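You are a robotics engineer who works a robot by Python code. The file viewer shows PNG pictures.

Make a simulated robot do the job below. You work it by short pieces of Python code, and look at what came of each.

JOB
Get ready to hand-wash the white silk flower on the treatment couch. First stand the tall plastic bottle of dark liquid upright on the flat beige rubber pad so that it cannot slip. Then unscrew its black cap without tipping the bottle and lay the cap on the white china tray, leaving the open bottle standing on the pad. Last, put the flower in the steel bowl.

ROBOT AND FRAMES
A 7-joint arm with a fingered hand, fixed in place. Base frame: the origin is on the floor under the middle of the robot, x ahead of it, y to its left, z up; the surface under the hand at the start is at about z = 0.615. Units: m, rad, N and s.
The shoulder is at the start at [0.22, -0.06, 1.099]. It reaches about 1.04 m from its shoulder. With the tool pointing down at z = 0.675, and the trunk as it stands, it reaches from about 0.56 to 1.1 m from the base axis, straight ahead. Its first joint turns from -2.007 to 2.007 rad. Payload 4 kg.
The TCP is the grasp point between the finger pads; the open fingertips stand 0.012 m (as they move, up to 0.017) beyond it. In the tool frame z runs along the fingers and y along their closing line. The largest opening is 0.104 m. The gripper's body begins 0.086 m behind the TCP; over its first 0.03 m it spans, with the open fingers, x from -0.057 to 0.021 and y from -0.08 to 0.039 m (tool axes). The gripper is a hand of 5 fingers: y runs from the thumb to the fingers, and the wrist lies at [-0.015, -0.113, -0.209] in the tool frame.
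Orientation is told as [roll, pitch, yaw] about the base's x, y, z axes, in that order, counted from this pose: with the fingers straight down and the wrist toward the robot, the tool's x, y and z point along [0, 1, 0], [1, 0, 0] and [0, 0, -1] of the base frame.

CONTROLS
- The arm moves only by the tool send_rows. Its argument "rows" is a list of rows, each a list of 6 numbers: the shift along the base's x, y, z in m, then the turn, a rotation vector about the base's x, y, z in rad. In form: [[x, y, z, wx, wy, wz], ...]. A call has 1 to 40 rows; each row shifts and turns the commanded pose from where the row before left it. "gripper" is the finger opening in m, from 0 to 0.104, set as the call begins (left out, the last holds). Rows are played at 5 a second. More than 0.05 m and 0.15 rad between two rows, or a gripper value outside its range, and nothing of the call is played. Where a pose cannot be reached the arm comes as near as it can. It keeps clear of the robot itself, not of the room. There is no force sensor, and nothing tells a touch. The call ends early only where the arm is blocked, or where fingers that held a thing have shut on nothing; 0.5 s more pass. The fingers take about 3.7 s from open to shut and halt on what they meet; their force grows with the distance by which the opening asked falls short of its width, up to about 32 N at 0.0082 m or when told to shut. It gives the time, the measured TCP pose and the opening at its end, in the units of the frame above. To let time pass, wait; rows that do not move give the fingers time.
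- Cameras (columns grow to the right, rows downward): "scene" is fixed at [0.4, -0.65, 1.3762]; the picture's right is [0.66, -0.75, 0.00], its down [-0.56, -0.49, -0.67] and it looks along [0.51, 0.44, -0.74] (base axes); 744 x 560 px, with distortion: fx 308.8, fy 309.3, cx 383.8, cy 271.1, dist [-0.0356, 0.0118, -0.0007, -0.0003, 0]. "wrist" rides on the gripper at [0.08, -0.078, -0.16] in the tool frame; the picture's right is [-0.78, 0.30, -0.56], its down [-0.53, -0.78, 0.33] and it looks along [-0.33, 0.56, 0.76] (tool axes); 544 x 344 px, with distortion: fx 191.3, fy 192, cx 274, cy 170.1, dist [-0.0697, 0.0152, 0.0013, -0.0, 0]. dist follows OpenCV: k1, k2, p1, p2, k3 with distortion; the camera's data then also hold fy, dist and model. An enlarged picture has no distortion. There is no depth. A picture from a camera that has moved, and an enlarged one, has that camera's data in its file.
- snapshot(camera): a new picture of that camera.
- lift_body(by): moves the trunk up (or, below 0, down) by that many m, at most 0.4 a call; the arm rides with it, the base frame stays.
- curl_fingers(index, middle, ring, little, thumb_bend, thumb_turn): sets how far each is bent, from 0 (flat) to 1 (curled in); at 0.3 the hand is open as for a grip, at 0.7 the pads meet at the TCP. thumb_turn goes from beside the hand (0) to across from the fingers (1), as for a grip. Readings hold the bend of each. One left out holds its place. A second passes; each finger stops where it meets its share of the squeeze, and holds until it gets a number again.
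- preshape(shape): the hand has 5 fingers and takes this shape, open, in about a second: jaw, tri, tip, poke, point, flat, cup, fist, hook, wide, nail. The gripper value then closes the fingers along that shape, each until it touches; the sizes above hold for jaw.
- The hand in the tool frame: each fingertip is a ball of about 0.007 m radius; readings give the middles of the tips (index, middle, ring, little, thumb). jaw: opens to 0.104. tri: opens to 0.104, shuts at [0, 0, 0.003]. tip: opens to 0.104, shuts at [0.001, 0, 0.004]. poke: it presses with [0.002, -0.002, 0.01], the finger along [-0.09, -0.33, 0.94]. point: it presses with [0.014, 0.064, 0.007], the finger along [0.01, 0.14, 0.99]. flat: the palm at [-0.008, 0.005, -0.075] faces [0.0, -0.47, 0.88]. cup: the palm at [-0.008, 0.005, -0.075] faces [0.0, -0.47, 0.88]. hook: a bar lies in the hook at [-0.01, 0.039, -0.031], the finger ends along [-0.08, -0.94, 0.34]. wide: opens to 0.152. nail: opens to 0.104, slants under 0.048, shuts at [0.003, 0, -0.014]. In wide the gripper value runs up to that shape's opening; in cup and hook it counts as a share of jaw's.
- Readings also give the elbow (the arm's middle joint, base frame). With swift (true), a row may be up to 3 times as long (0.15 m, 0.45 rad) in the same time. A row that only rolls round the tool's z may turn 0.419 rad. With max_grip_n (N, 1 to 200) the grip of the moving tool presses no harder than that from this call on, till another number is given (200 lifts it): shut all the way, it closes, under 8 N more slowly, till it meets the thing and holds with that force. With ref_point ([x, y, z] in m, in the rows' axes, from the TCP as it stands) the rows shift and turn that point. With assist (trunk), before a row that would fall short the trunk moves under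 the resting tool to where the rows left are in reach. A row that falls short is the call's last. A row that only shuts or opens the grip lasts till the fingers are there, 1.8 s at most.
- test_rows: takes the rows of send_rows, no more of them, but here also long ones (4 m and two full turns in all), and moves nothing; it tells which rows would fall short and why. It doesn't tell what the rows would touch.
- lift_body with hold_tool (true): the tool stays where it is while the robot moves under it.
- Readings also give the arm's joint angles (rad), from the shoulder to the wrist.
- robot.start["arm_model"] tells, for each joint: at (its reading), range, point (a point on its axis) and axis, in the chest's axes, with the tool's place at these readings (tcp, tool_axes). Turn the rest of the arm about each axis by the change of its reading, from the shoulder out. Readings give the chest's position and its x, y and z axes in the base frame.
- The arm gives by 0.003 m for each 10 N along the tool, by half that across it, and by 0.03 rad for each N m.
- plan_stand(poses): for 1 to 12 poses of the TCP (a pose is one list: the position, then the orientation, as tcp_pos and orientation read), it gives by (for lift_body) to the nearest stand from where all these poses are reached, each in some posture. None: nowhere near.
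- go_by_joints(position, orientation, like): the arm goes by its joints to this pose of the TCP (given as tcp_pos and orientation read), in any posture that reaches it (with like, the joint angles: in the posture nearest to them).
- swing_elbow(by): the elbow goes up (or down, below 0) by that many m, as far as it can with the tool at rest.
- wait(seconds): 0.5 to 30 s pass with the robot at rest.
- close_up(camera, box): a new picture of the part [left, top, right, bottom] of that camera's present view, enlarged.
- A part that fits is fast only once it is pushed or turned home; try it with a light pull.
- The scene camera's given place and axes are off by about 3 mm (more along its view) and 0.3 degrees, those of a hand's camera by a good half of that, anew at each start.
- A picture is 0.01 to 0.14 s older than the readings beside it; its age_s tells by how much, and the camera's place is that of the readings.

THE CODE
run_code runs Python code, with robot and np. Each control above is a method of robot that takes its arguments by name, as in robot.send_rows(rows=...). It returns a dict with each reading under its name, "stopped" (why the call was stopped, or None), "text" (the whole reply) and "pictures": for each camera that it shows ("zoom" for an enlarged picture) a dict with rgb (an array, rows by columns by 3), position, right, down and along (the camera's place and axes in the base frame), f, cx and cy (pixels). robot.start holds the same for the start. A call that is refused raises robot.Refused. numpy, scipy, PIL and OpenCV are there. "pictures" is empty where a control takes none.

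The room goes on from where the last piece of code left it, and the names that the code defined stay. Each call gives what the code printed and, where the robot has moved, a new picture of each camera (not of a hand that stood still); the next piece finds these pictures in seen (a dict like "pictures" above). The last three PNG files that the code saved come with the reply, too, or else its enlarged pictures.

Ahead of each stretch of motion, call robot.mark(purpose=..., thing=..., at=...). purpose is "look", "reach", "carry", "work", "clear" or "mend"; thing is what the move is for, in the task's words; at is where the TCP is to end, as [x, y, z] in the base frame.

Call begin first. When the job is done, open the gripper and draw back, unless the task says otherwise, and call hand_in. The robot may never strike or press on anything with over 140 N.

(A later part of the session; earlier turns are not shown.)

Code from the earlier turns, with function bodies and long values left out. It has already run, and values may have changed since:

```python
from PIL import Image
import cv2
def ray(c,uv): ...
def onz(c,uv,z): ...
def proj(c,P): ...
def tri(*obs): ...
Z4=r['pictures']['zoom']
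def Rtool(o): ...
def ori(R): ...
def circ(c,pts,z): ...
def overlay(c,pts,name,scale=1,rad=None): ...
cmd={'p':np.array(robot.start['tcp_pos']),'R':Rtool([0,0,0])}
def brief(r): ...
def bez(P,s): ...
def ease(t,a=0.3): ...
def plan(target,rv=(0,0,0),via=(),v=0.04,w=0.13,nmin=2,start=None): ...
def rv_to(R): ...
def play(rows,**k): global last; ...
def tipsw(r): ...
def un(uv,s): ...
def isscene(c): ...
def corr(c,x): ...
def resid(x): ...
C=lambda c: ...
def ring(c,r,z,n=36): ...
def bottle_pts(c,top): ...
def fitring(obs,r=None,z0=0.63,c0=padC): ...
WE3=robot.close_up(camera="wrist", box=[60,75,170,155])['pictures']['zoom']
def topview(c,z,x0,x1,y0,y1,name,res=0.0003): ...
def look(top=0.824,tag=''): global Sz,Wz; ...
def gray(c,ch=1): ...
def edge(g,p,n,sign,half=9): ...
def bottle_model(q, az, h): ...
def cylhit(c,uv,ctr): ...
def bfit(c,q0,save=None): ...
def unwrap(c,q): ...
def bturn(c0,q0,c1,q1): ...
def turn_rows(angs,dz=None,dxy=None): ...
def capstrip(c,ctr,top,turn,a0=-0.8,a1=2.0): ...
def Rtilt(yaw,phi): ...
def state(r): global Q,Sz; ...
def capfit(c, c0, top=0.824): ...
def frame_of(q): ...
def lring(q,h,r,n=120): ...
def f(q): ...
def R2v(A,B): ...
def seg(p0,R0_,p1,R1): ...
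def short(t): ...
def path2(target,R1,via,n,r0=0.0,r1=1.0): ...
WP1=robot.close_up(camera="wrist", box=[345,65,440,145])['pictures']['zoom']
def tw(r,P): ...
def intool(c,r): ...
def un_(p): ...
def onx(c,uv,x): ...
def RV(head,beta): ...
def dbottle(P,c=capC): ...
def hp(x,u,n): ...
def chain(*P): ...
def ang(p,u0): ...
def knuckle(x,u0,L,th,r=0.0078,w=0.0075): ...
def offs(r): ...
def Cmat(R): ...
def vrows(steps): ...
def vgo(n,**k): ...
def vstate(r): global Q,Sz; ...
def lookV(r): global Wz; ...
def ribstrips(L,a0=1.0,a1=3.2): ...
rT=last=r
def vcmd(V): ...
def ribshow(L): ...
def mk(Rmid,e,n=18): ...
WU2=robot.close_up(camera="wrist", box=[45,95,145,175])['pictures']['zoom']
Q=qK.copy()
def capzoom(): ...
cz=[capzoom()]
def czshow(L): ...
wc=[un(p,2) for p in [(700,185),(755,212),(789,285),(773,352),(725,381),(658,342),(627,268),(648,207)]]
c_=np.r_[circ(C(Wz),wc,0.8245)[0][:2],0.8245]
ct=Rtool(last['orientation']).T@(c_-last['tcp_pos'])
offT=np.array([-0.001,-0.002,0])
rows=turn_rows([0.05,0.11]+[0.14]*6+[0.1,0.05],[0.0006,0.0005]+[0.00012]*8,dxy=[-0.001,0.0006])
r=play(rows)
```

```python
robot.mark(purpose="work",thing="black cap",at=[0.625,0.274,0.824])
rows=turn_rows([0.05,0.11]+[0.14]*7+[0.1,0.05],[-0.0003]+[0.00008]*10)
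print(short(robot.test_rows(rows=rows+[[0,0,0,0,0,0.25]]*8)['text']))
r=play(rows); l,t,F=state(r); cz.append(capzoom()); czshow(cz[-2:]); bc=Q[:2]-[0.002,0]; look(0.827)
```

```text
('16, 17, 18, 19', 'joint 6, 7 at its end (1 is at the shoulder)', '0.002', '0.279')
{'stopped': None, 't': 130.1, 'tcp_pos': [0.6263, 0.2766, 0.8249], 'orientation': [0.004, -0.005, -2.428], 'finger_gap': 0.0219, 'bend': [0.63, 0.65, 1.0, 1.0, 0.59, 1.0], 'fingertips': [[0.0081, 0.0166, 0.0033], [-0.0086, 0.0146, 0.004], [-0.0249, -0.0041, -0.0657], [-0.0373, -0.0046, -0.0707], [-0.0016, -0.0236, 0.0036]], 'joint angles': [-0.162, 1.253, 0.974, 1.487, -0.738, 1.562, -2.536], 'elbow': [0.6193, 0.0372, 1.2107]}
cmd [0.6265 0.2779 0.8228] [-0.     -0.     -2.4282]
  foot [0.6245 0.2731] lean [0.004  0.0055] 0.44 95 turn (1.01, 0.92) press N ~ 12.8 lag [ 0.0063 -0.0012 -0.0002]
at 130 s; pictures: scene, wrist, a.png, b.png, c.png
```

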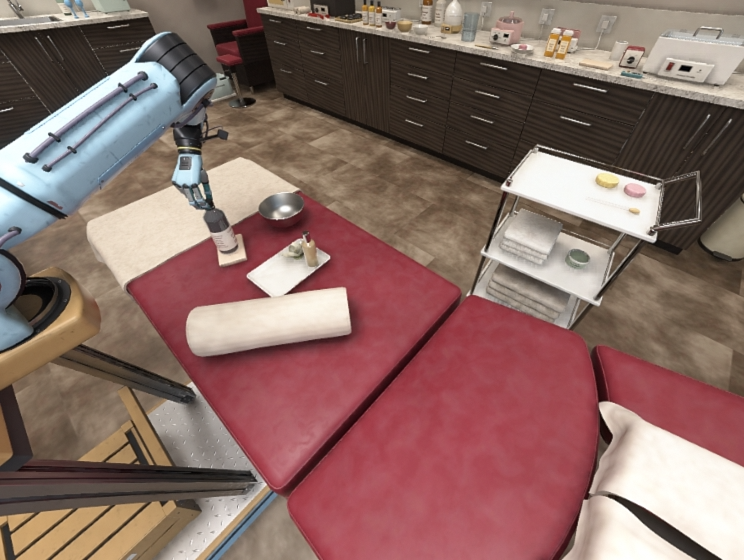

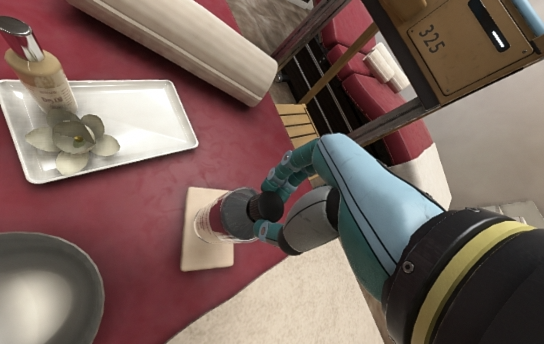

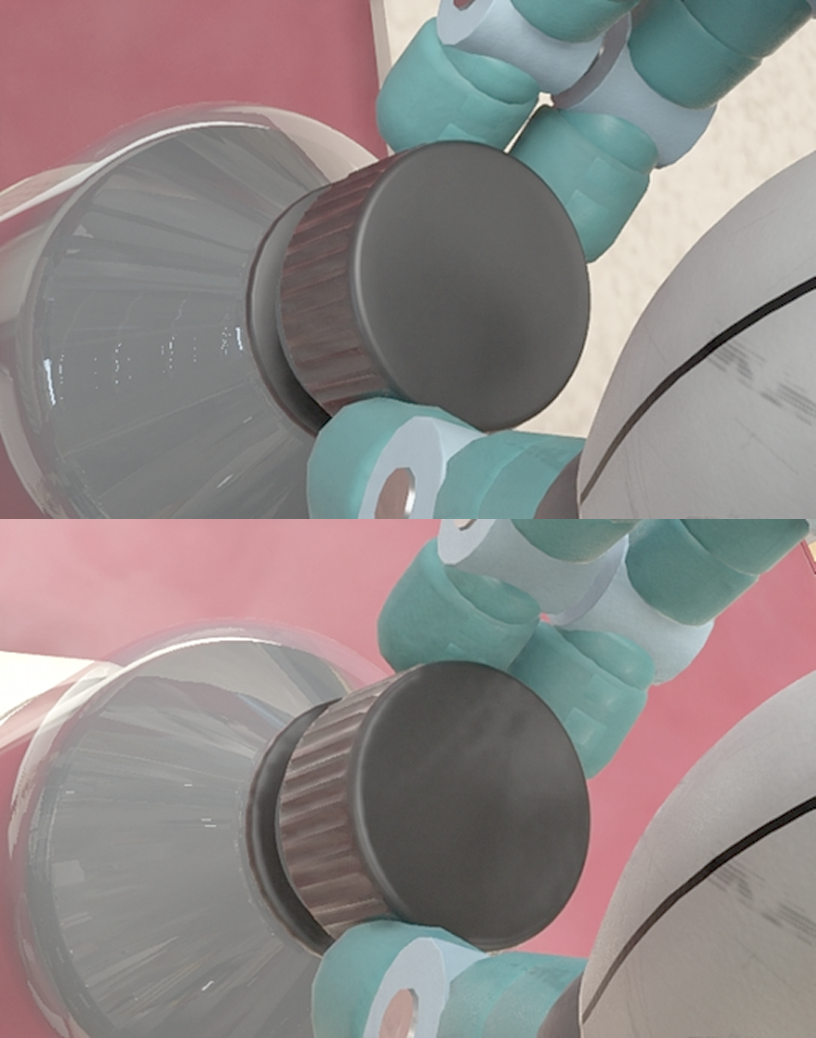

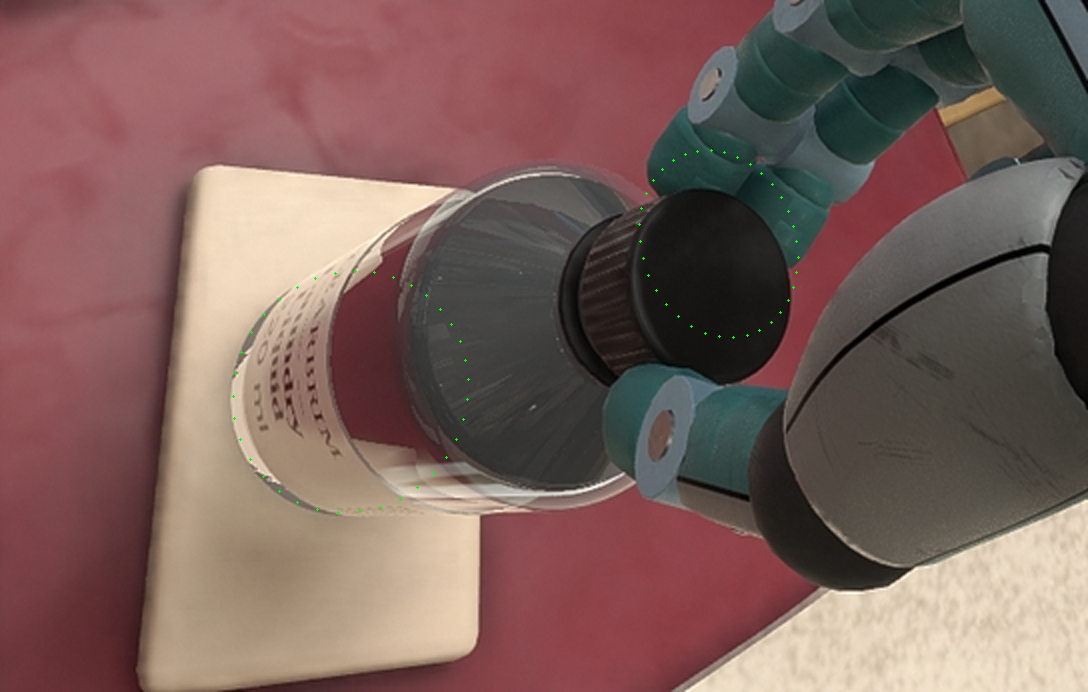

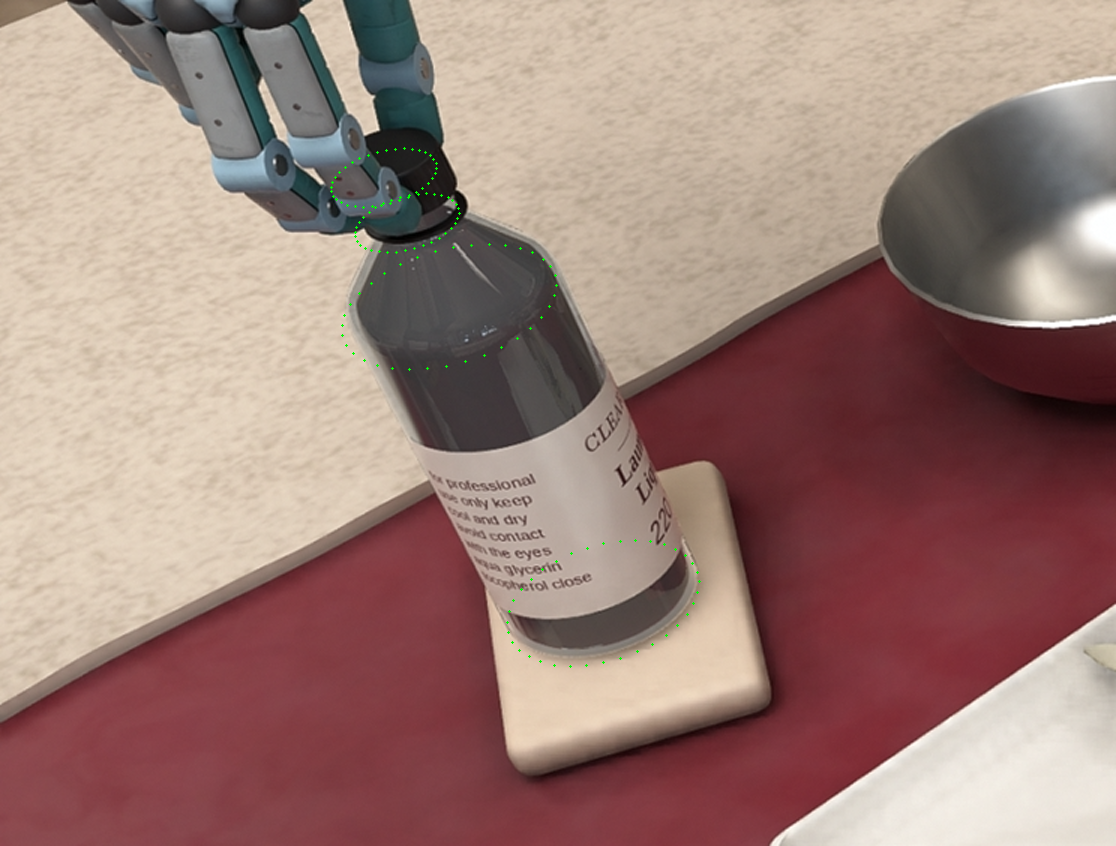

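```python
robot.mark(purpose="work",thing="black cap",at=[0.6225,0.2715,0.829])
r=play([[-0.0012,-0.0016,0,0,0,0],[-0.0015,-0.002,0.0005,0,0,0],[-0.001,-0.0013,0.001,0,0,0],[0,0,0.002,0,0,0],[0,0,0.002,0,0,0],[0,0,0.0015,0,0,0]])
l,t,F=state(r); cz.append(capzoom()); czshow(cz[-2:]); bc=Q[:2]-[0.002,0]; look(0.832)
```

```text
{'stopped': None, 't': 131.7, 'tcp_pos': [0.6222, 0.2716, 0.83], 'orientation': [0.004, -0.003, -2.428], 'finger_gap': 0.0231, 'bend': [0.63, 0.64, 1.0, 1.0, 0.58, 1.0], 'fingertips': [[0.0081, 0.0166, 0.0033], [-0.0094, 0.015, 0.0042], [-0.0249, -0.0041, -0.0657], [-0.0373, -0.0046, -0.0707], [-0.0004, -0.0243, 0.0032]], 'joint angles': [-0.143, 1.248, 0.993, 1.513, -0.745, 1.562, -2.52], 'elbow': [0.6219, 0.0299, 1.2131]}
cmd [0.6228 0.273  0.8298] [-0.     -0.     -2.4282]
  foot [0.6245 0.2722] lean [-0.0001  0.0001] 0.3 95 turn (1.005, 0.92) press N ~ 6.5 lag [ 0.005   0.0003 -0.0002]
at 132 s; pictures: scene, wrist, a.png, b.png, c.png
```

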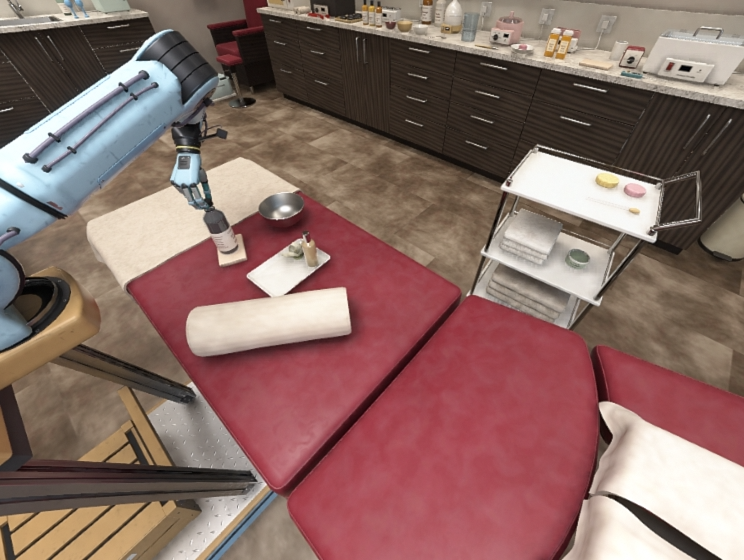

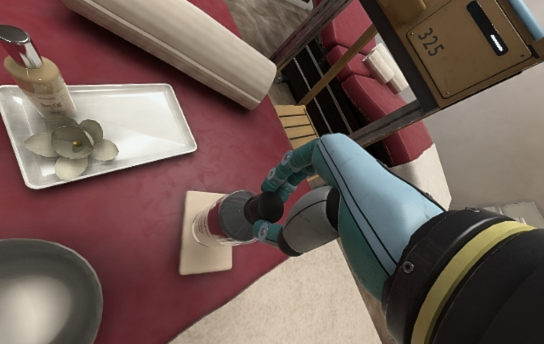

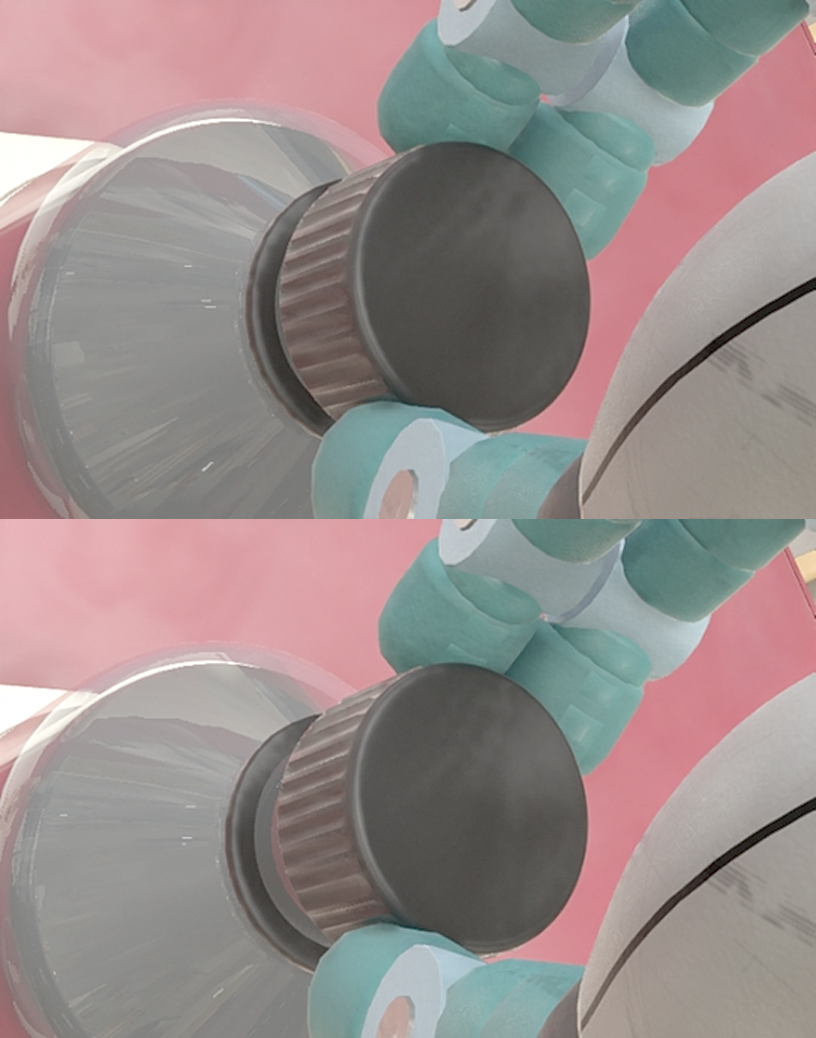

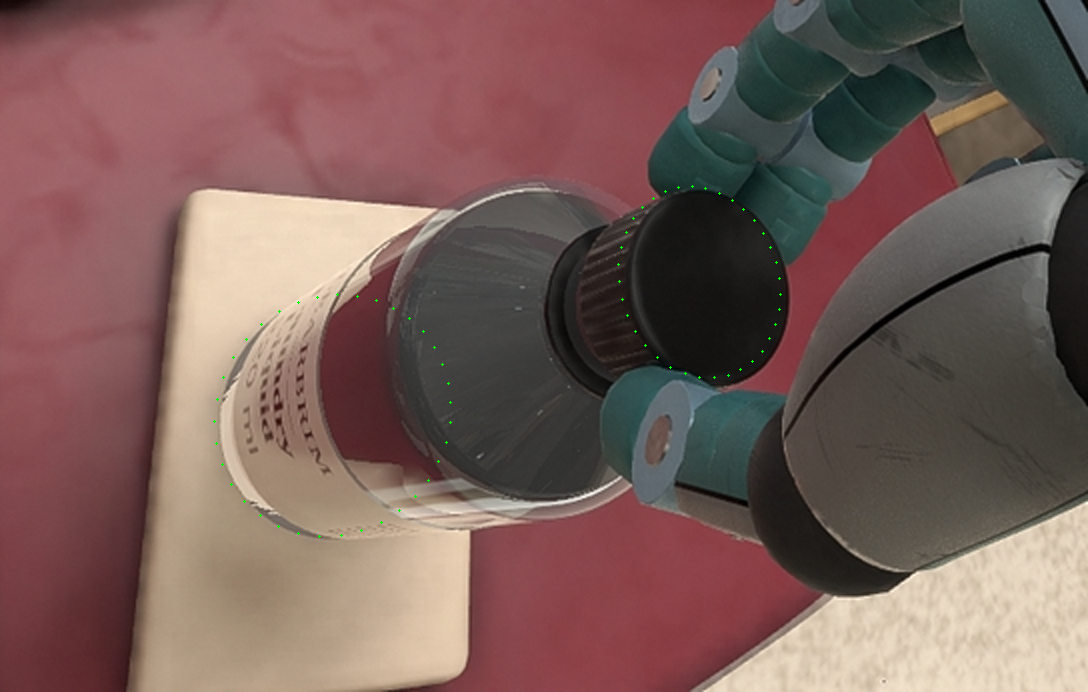

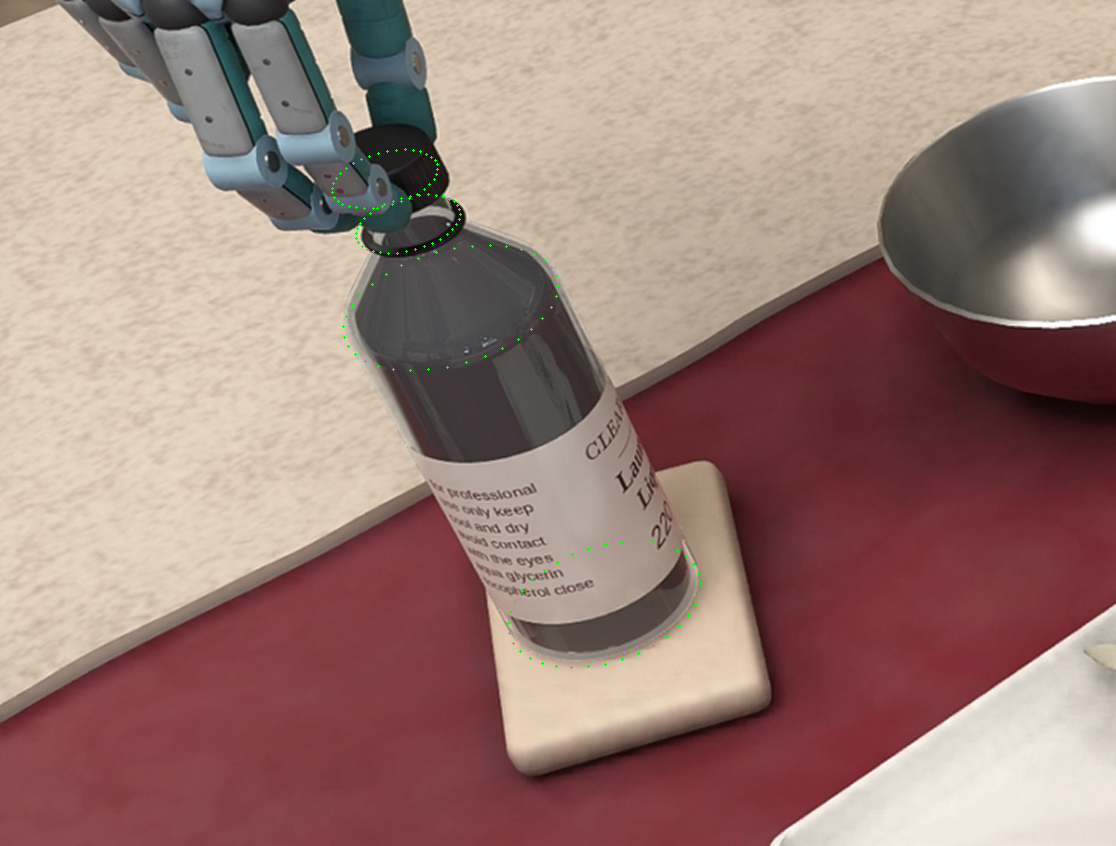

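```python
WX=robot.close_up(camera="wrist", box=[15,100,130,190])['pictures']['zoom']
def big(c,name,s=2,g=0.85): Image.fromarray(cv2.resize((255*(c['rgb']/255.)**g).astype(np.uint8),None,fx=s,fy=s,interpolation=cv2.INTER_CUBIC)).save(name)
FP={'pistil':[(Z4,(260,309)),(WE3,un((563,352),2)),(WP1,un((500,365),2))],
'oA(-x+y)':[(Z4,(64,359)),(WE3,un((866,497),2)),(WP1,un((484,570),2))],
'oB(+y)':[(WE3,un((415,596),2)),(WP1,un((241,520),2))],
'oC(+x)':[(Z4,(222,215)),(WE3,un((211,270),2)),(WP1,un((356,265),2))],
'oD(-y)':[(Z4,(296,227)),(WE3,un((455,115),2)),(WP1,un((573,127),2))],
'oE(-x)':[(Z4,(162,348)),(WE3,un((735,213),2)),(WP1,un((694,220),2))],
'iA(-x)':[(Z4,(182,296)),(WE3,un((655,280),2)),(WP1,un((560,290),2))],
'iB(+y)':[(WE3,un((494,455),2)),(WP1,un((367,425),2))],
'iC(-y)':[(WE3,un((440,228),2)),(WP1,un((480,204),2))]}
for k,ob in FP.items(): print(k,tri(*[(C(c),u) for c,u in ob]))
print('oil foot',fitring([(C(Z4),[(392,482),(415,514),(465,524),(515,510),(546,470)]),(C(WP1),[un(p,2) for p in [(730,272),(790,281),(850,268),(915,240),(970,198)]])],z0=0.62,c0=[0.783,0.01]))
print('base disc',fitring([(C(Z4),[(232,412),(255,430),(300,431),(335,410),(347,380)]),(C(WP1),[un(p,2) for p in [(684,385),(686,415),(675,442)]])],z0=0.622,c0=[0.77,0.06]))
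big(WX,'a.png'); big(WU2,'b.png')
Image.fromarray(np.hstack([topview(C(WX),0.645,0.70,0.84,0.0,0.15,None),topview(C(WU2),0.645,0.70,0.84,0.0,0.15,None)])).save('c.png')
```

```text
pistil (array([0.7697, 0.0828, 0.6445]), [0.0009, 0.0012, 0.0013])
oA(-x+y) (array([0.7232, 0.112 , 0.6432]), [0.0032, 0.0045, 0.0058])
oB(+y) (array([0.7894, 0.1324, 0.6367]), [0.0, 0.0])
oC(+x) (array([0.7919, 0.0949, 0.6699]), [0.0172, 0.0178, 0.0031])
oD(-y) (array([0.777 , 0.0598, 0.6795]), [0.0036, 0.0032, 0.005])
oE(-x) (array([0.7364, 0.0643, 0.6701]), [0.0055, 0.0048, 0.0009])
iA(-x) (array([0.7508, 0.0794, 0.666 ]), [0.0026, 0.0031, 0.0007])
iB(+y) (array([0.7781, 0.1068, 0.6458]), [0.0003, 0.0003])
iC(-y) (array([0.7834, 0.0728, 0.668 ]), [0.0017, 0.0017])
oil foot (array([0.7818, 0.0119, 0.6205, 0.0216]), 0.0014)
base disc (array([0.7677, 0.0744, 0.6192, 0.0164]), 0.0012)
at 132 s; pictures: a.png, b.png, c.png
```

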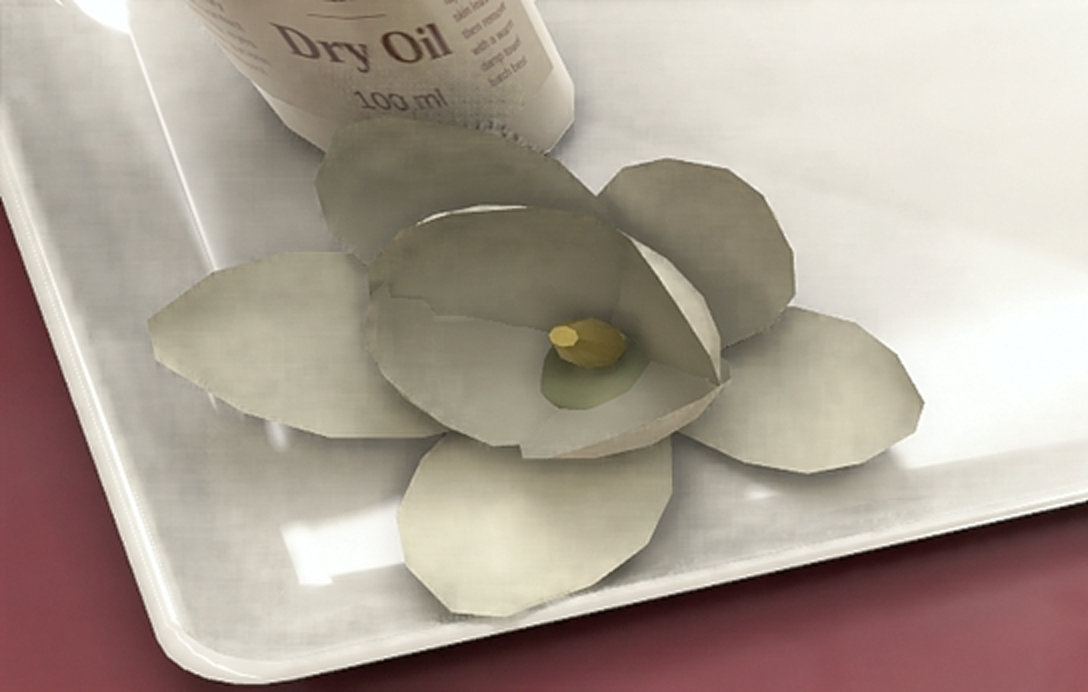

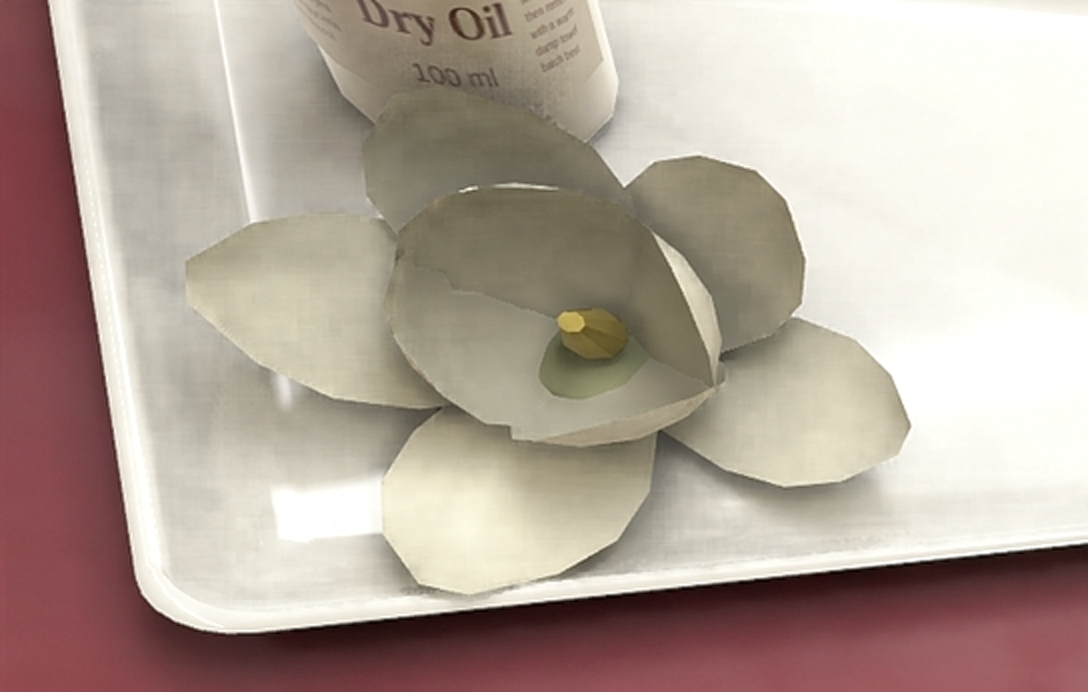

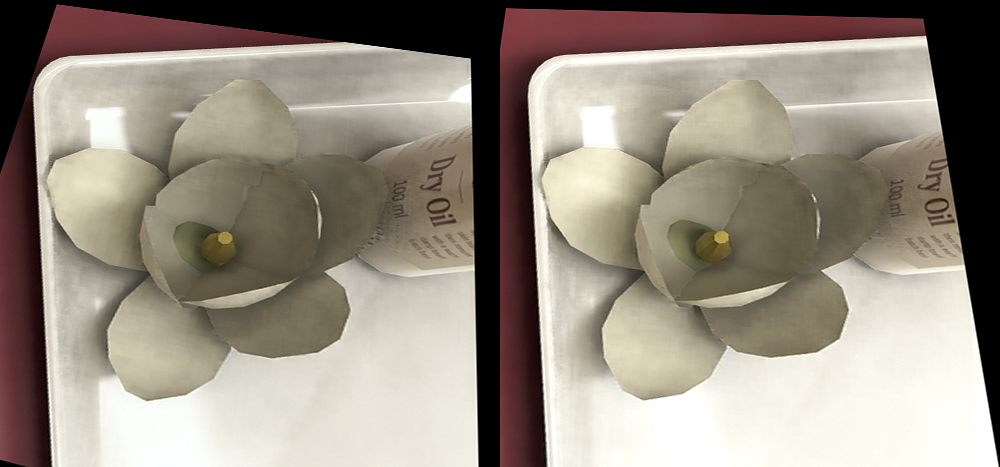

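```python
botC=np.array([0.623,0.272,0.82])
op,orv=offs(last); Rf=Rtool([0,0,np.pi]); e=np.array([0.646,0.058,0.6325])-op
s0=cmd['p'].copy(); lift=[[0,0,0.003,0,0,0],[0,0,0.006,0,0,0],[0,0,0.008,0,0,0]]
save=dict(cmd); cmd['p']=s0+[0,0,0.017]; s1=cmd['p']
ctrl=[s1,s1+[0,0,0.04],s1+[0.01,-0.12,0.05],e+[0,0,0.2],e+[0,0,0.08],e]
P=np.array([bez(ctrl,u) for u in np.linspace(0,1,301)]); L=np.r_[0,np.cumsum(np.linalg.norm(np.diff(P,axis=0),axis=1))]
sp=np.array([10,14,19,25,30,34,36,36,36,34,30,25,20,15,10,6,3,1.5]); cs=np.r_[0,np.cumsum(sp)]/sp.sum()*L[-1]
Qp=np.array([[np.interp(c,L,P[:,k]) for k in range(3)] for c in cs]); rv=rv_to(Rf); er=[ease(float(np.clip((i-1)/9,0,1))) for i in range(len(cs))]
rows=lift+[list(map(float,np.r_[Qp[i+1]-Qp[i],rv*(er[i+1]-er[i])])) for i in range(len(sp))]; cmd.update(save)
print(L[-1],rv,[round(float(d),3) for d in dbottle(Qp,botC)])
t=short(robot.test_rows(rows=rows+[[0,0,0.08,0,0,0],[0.124,0.025,0,0,0,0],[0,0,-0.06,0,0,0],[0,0,0.1,0,0,0]])['text']); print(t)
if t=='OK':
    robot.mark(purpose="carry",thing="black cap",at=[0.646,0.058,0.632])
    r=play(rows); print(offs(r))
    Wz=robot.close_up(camera="wrist", box=[215,160,315,250])['pictures']['zoom']; big(Wz,'b.png',2,1)
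    Sz=robot.close_up(camera="scene", box=[185,190,345,310])['pictures']['zoom']; big(Sz,'c.png',1.5,1)
```

```text
0.3887199236153049 [-0.     -0.     -0.7134] [0.023, 0.032, 0.041, 0.049, 0.063, 0.082, 0.106, 0.127, 0.142, 0.157, 0.168, 0.175, 0.178, 0.179, 0.18, 0.18, 0.18, 0.18, 0.18]
OK
{'stopped': None, 't': 136.2, 'tcp_pos': [0.6461, 0.0581, 0.6327], 'orientation': [0.0, 0.0, 3.141], 'finger_gap': 0.023, 'bend': [0.63, 0.65, 1.0, 1.0, 0.58, 1.0], 'fingertips': [[0.0082, 0.0157, 0.0038], [-0.0085, 0.0133, 0.0029], [-0.0249, -0.0041, -0.0657], [-0.0373, -0.0046, -0.0707], [0.001, -0.024, 0.0033]], 'joint angles': [0.283, 1.45, 0.73, 1.62, -0.754, 1.093, -2.354], 'elbow': [0.6318, -0.1527, 1.1198]}
cmd [0.6466 0.0594 0.6323] [0.     0.     3.1416]
(array([-0.0005, -0.0013,  0.0004]), array([ 0.    ,  0.    , -0.0006]))
at 136 s; pictures: scene, wrist, b.png, c.png
```

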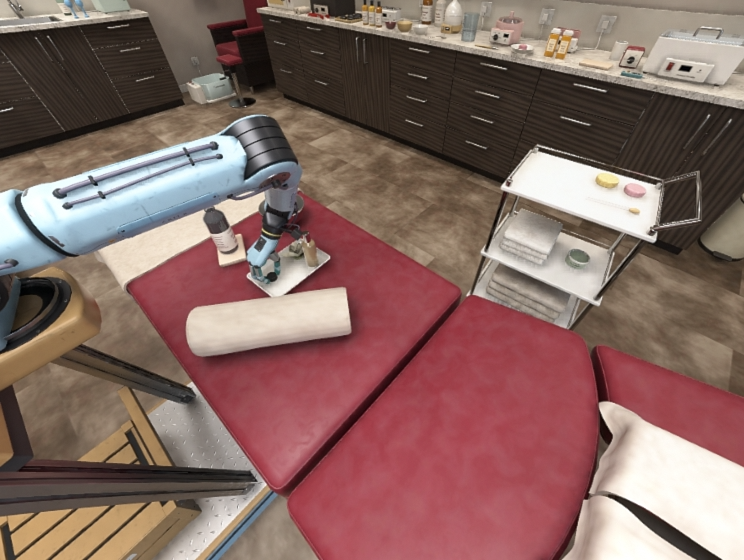

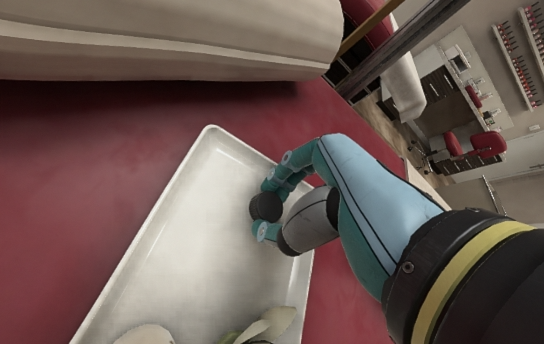

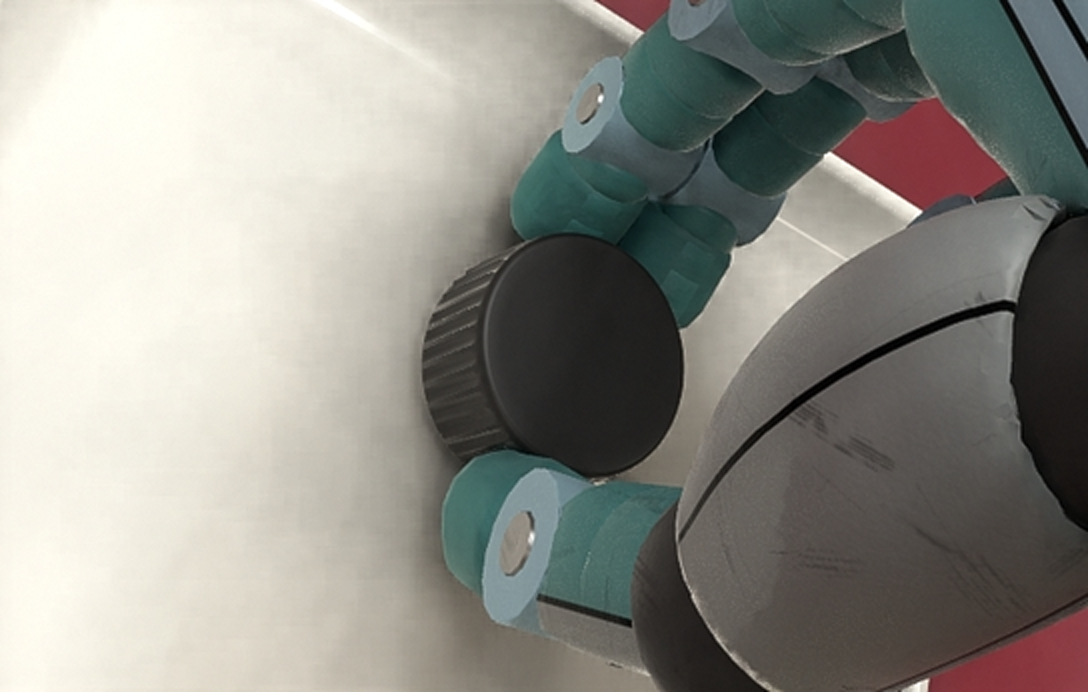

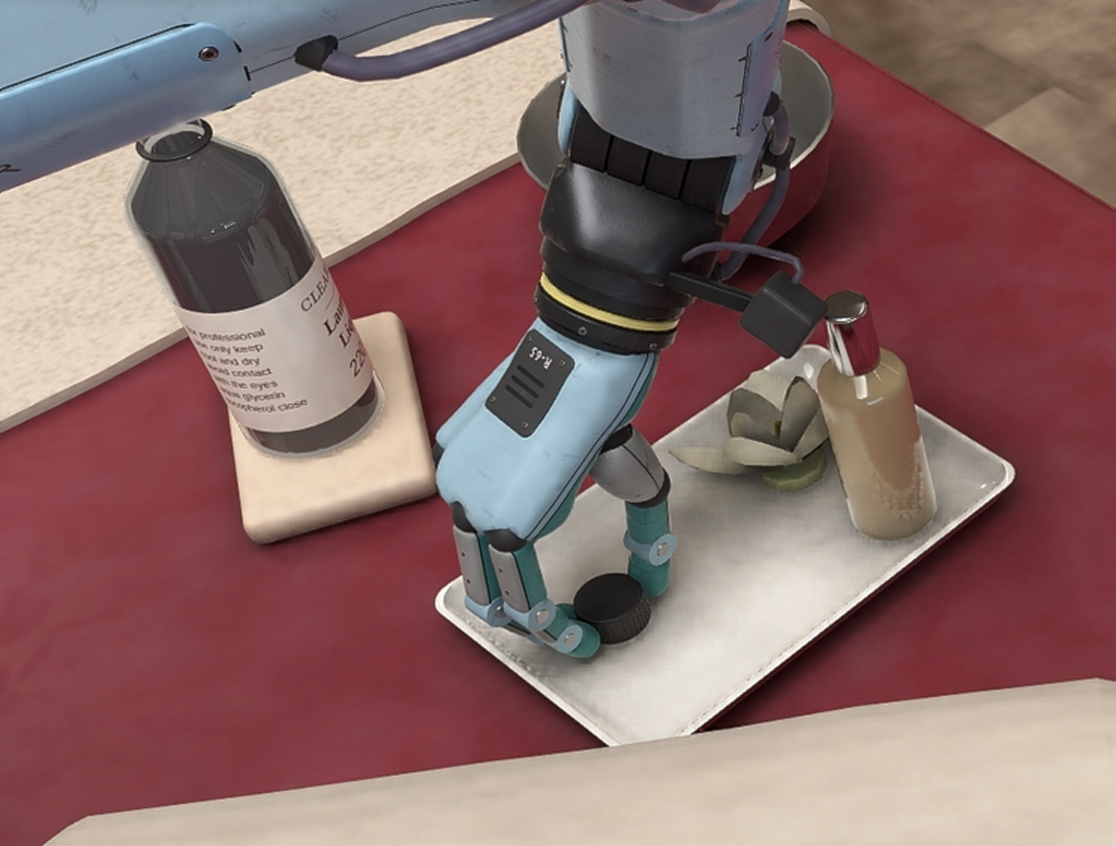

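```python
op,orv=offs(last)
robot.mark(purpose="clear",thing="black cap",at=[0.646,0.058,0.632])
r=play([[0,0,-0.001,0,0,0]])
r=play([[0]*6],gripper=0.042)
robot.mark(purpose="reach",thing="white silk flower",at=[0.770,0.085,0.655])
s0=cmd['p'].copy(); e=np.array([0.770,0.085,0.705])-op
rows,Qp,Rs=path2(e,(0,0,0),[s0+[0,0,0.07],s0+[0.01,0.02,0.10],e+[-0.03,0,0.02]],13); print(np.round(Qp,3).tolist())
r=play(rows,gripper=0.066); rY=r
WY=robot.close_up(camera="wrist", box=[190,150,320,260])['pictures']['zoom']; big(WY,'b.png',2,1)
SY=robot.close_up(camera="scene", box=[245,215,345,300])['pictures']['zoom']; big(SY,'c.png',1.5,1)
```

```text
{'stopped': None, 't': 136.6, 'tcp_pos': [0.6459, 0.0581, 0.6313], 'orientation': [0.0, 0.0, 3.139], 'finger_gap': 0.023, 'bend': [0.63, 0.65, 1.0, 1.0, 0.58, 1.0], 'fingertips': [[0.0082, 0.0157, 0.0038], [-0.0085, 0.0133, 0.0029], [-0.0249, -0.0041, -0.0657], [-0.0373, -0.0046, -0.0707], [0.0, -0.0244, 0.0023]], 'joint angles': [0.283, 1.452, 0.73, 1.62, -0.756, 1.091, -2.354], 'elbow': [0.6379, -0.154, 1.1196]}
cmd [0.6466 0.0594 0.6313] [0.     0.     3.1416]
{'stopped': None, 't': 138.4, 'tcp_pos': [0.6459, 0.058, 0.6317], 'orientation': [0.0, 0.0, 3.141], 'finger_gap': 0.0406, 'bend': [0.54, 0.54, 0.95, 0.97, 0.56, 1.0], 'fingertips': [[0.008, 0.0272, 0.004], [-0.009, 0.0276, 0.0039], [-0.0243, -0.0071, -0.0559], [-0.0358, -0.0075, -0.0626], [-0.0003, -0.0291, 0.0024]], 'joint angles': [0.283, 1.452, 0.73, 1.618, -0.754, 1.093, -2.356], 'elbow': [0.6379, -0.154, 1.1196]}
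cmd [0.6466 0.0594 0.6313] [0.     0.     3.1416]
[[0.647, 0.059, 0.631], [0.647, 0.059, 0.634], [0.647, 0.06, 0.642], [0.647, 0.06, 0.655], [0.65, 0.063, 0.674], [0.657, 0.067, 0.693], [0.67, 0.072, 0.708], [0.689, 0.077, 0.716], [0.709, 0.081, 0.719], [0.73, 0.084, 0.718], [0.748, 0.085, 0.714], [0.761, 0.086, 0.71], [0.768, 0.086, 0.706], [0.771, 0.086, 0.705]]
{'stopped': None, 't': 141.5, 'tcp_pos': [0.7697, 0.085, 0.7047], 'orientation': [0.0, 0.0, 3.139], 'finger_gap': 0.0646, 'bend': [0.45, 0.44, 0.95, 0.96, 0.46, 0.99], 'fingertips': [[0.0078, 0.0395, 0.0041], [-0.0095, 0.0401, 0.0037], [-0.0243, -0.0071, -0.0559], [-0.0357, -0.0082, -0.0615], [0.0009, -0.0402, 0.0025]], 'joint angles': [0.178, 1.452, 0.819, 1.201, -0.651, 1.428, -2.499], 'elbow': [0.6435, -0.1078, 1.1247]}
cmd [0.7705 0.0863 0.7046] [0.     0.     3.1416]
at 141 s; pictures: scene, wrist, b.png, c.png
```

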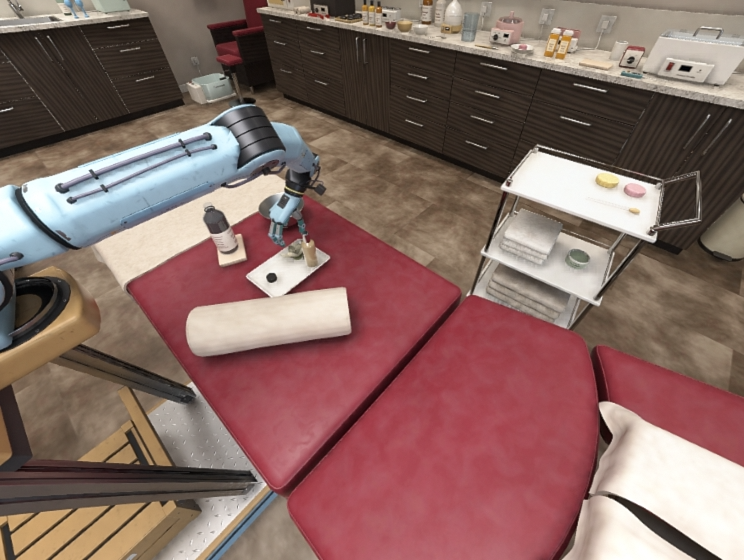

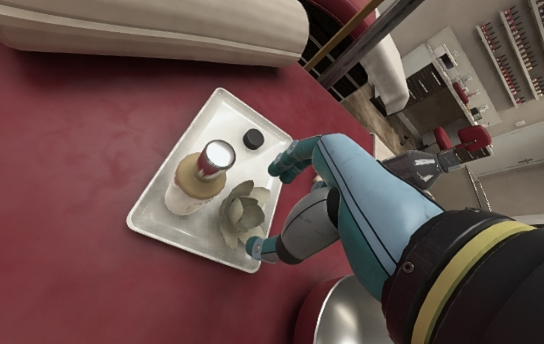

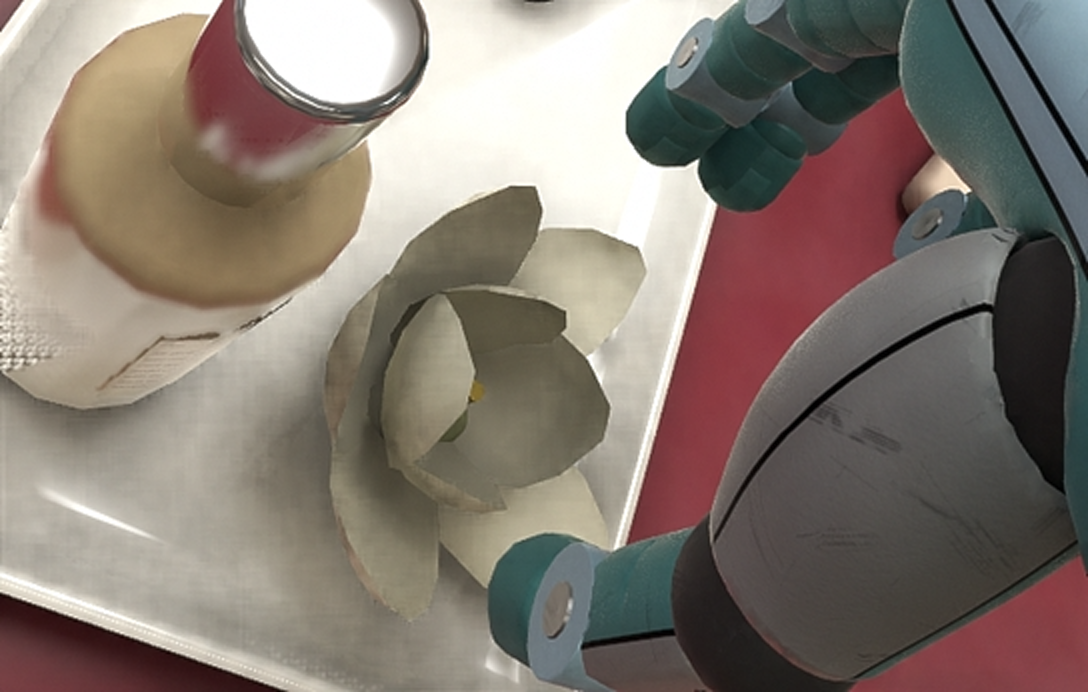

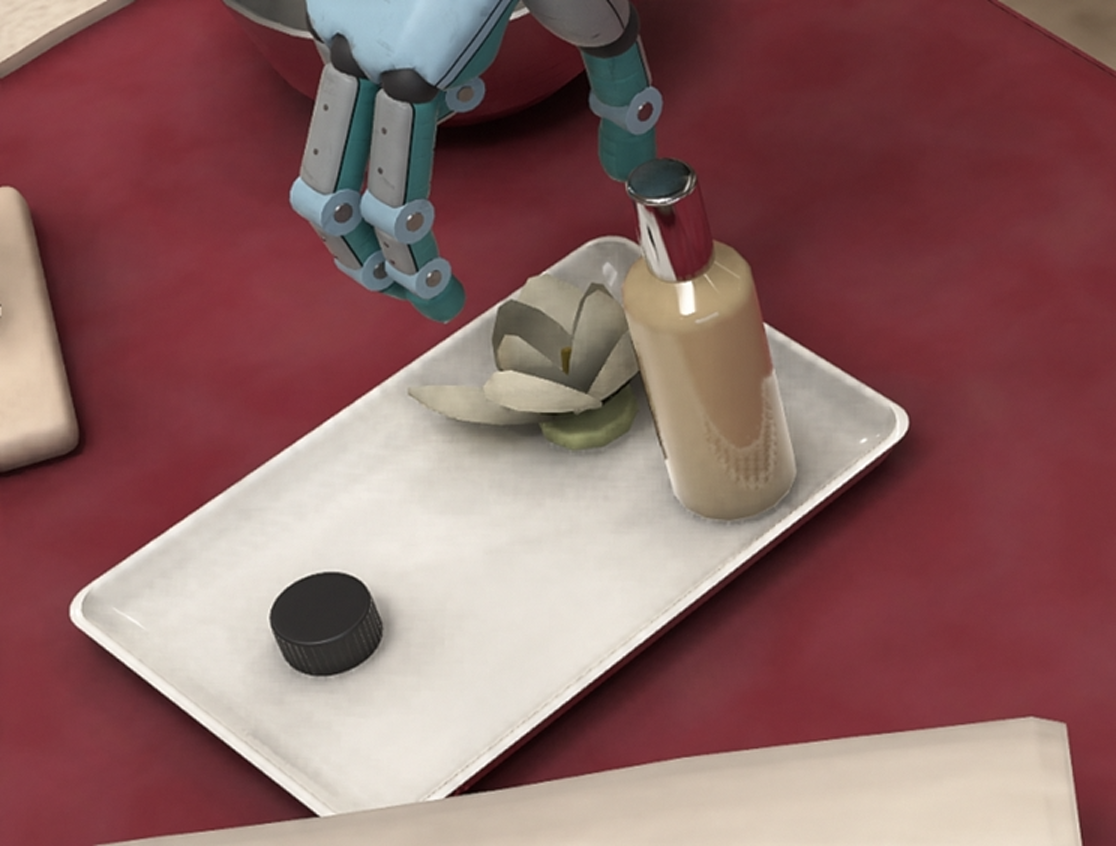

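```python
FP={'pistil':[(WY,(476,391)),(WX,(563,336)),(WP1,(500,365))],
'oA':[(WY,(641,258)),(WX,(918,415)),(WP1,(484,570))],
'oE':[(WY,(524,186)),(WX,(745,178)),(WP1,(694,220))],
'oC':[(WY,(410,617)),(WX,(150,335)),(WP1,(356,265))],
'oD':[(WX,(350,128)),(WP1,(573,127))],
'iA':[(WY,(564,320)),(WX,(650,250)),(WP1,(555,292))],
'iB':[(WY,(605,425)),(WX,(521,452)),(WP1,(367,425))],
'iC':[(WY,(470,385)),(WX,(400,230)),(WP1,(480,204))],
'iD':[(WY,(500,500)),(WX,(372,330)),(WP1,(385,305))]}
FPt={}
for k,ob in FP.items(): FPt[k],e=tri(*[(C(c),un(u,2)) for c,u in ob]); print(k,FPt[k],e)
O=np.array([FPt[k] for k in ('oA','oE','oC','oD')]+[[0.7894,0.1324,0.6367]]); nO=np.linalg.svd(O-O.mean(0))[2][2]; print(O.mean(0),nO*np.sign(nO[2]),np.mean([FPt[k] for k in ('iA','iB','iC','iD')],0))
Image.fromarray(np.hstack([topview(C(WY),0.655,0.70,0.84,0.0,0.15,None),topview(C(WX),0.655,0.70,0.84,0.0,0.15,None)])).save('c.png')
```

```text
pistil [0.7686 0.0837 0.6462] [0.0003, 0.0005, 0.0008]
oA [0.7223 0.1119 0.6448] [0.0036, 0.003, 0.0062]
oE [0.7363 0.0663 0.6713] [0.0011, 0.0005, 0.0013]
oC [0.8129 0.0835 0.6579] [0.0009, 0.0014, 0.0011]
oD [0.7836 0.0525 0.6703] [0.0001, 0.0001]
iA [0.7527 0.0821 0.6676] [0.0053, 0.0032, 0.0034]
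iB [0.7705 0.1092 0.6546] [0.0055, 0.0067, 0.0026]
iC [0.7792 0.0733 0.672 ] [0.0019, 0.002, 0.0004]
iD [0.7891 0.0895 0.6613] [0.0012, 0.0028, 0.0021]
[0.7689 0.0893 0.6562] [0.028  0.4206 0.9068] [0.7728 0.0885 0.6639]
at 141 s; pictures: c.png
```

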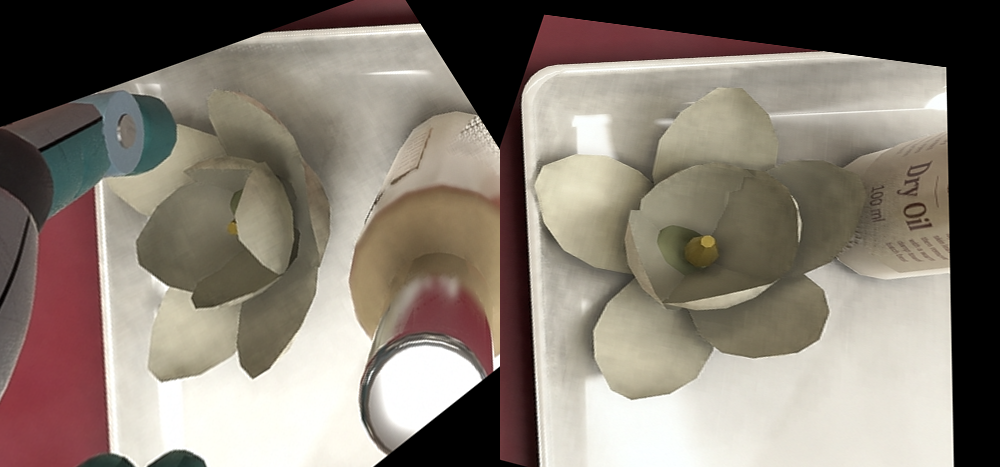

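```python
op,orv=offs(last); YF=np.radians(153); gF=np.array([0.7605,0.0875,0.647])
robot.mark(purpose="reach",thing="white silk flower",at=[float(v) for v in gF])
d=gF-op-cmd['p']; rv=rv_to(Rtool([0,0,YF])); n=13
fz=np.cumsum([0,0.5,1,1.5,2,3,4,6,8,9,9,7,4.5,2]); fz=fz/fz[-1]; fx=[ease(min(1,i/6)) for i in range(n+1)]
rows=[[float(d[0]*(fx[i+1]-fx[i])),float(d[1]*(fx[i+1]-fx[i])),float(d[2]*(fz[i+1]-fz[i]))]+list(map(float,rv*(fx[i+1]-fx[i]))) for i in range(n)]
print(short(robot.test_rows(rows=rows+[[0,0,0.1,0,0,0],[0.1,0.19,0,0,0,-0.6],[0,0,-0.08,0,0,0]])['text']))
r=play(rows,gripper=0.102,max_grip_n=5); print(offs(r))
def lookF():
    global Wz,Sz
    Wz=robot.close_up(camera="wrist", box=[195,140,335,285])['pictures']['zoom']; big(Wz,'b.png',2,0.9)
    Sz=robot.close_up(camera="scene", box=[255,205,335,275])['pictures']['zoom']; big(Sz,'c.png',1.5,1)
lookF()
```

```text
OK
{'stopped': None, 't': 145.1, 'tcp_pos': [0.7597, 0.0864, 0.6477], 'orientation': [0.003, 0.002, 2.674], 'finger_gap': 0.096, 'bend': [0.31, 0.31, 0.95, 0.96, 0.34, 0.98], 'fingertips': [[0.0097, 0.0579, 0.0033], [-0.0083, 0.0584, 0.004], [-0.0243, -0.0071, -0.0559], [-0.0357, -0.0082, -0.0615], [0.0001, -0.0588, 0.0024]], 'joint angles': [0.262, 1.529, 0.799, 1.232, -0.538, 1.175, -2.217], 'elbow': [0.637, -0.1432, 1.0888]}
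cmd [0.7613 0.0888 0.6469] [0.     0.     2.6704]
(array([-0.0016, -0.0024,  0.0008]), array([-0.0036, -0.0004,  0.0036]))
at 145 s; pictures: scene, wrist, b.png, c.png
```

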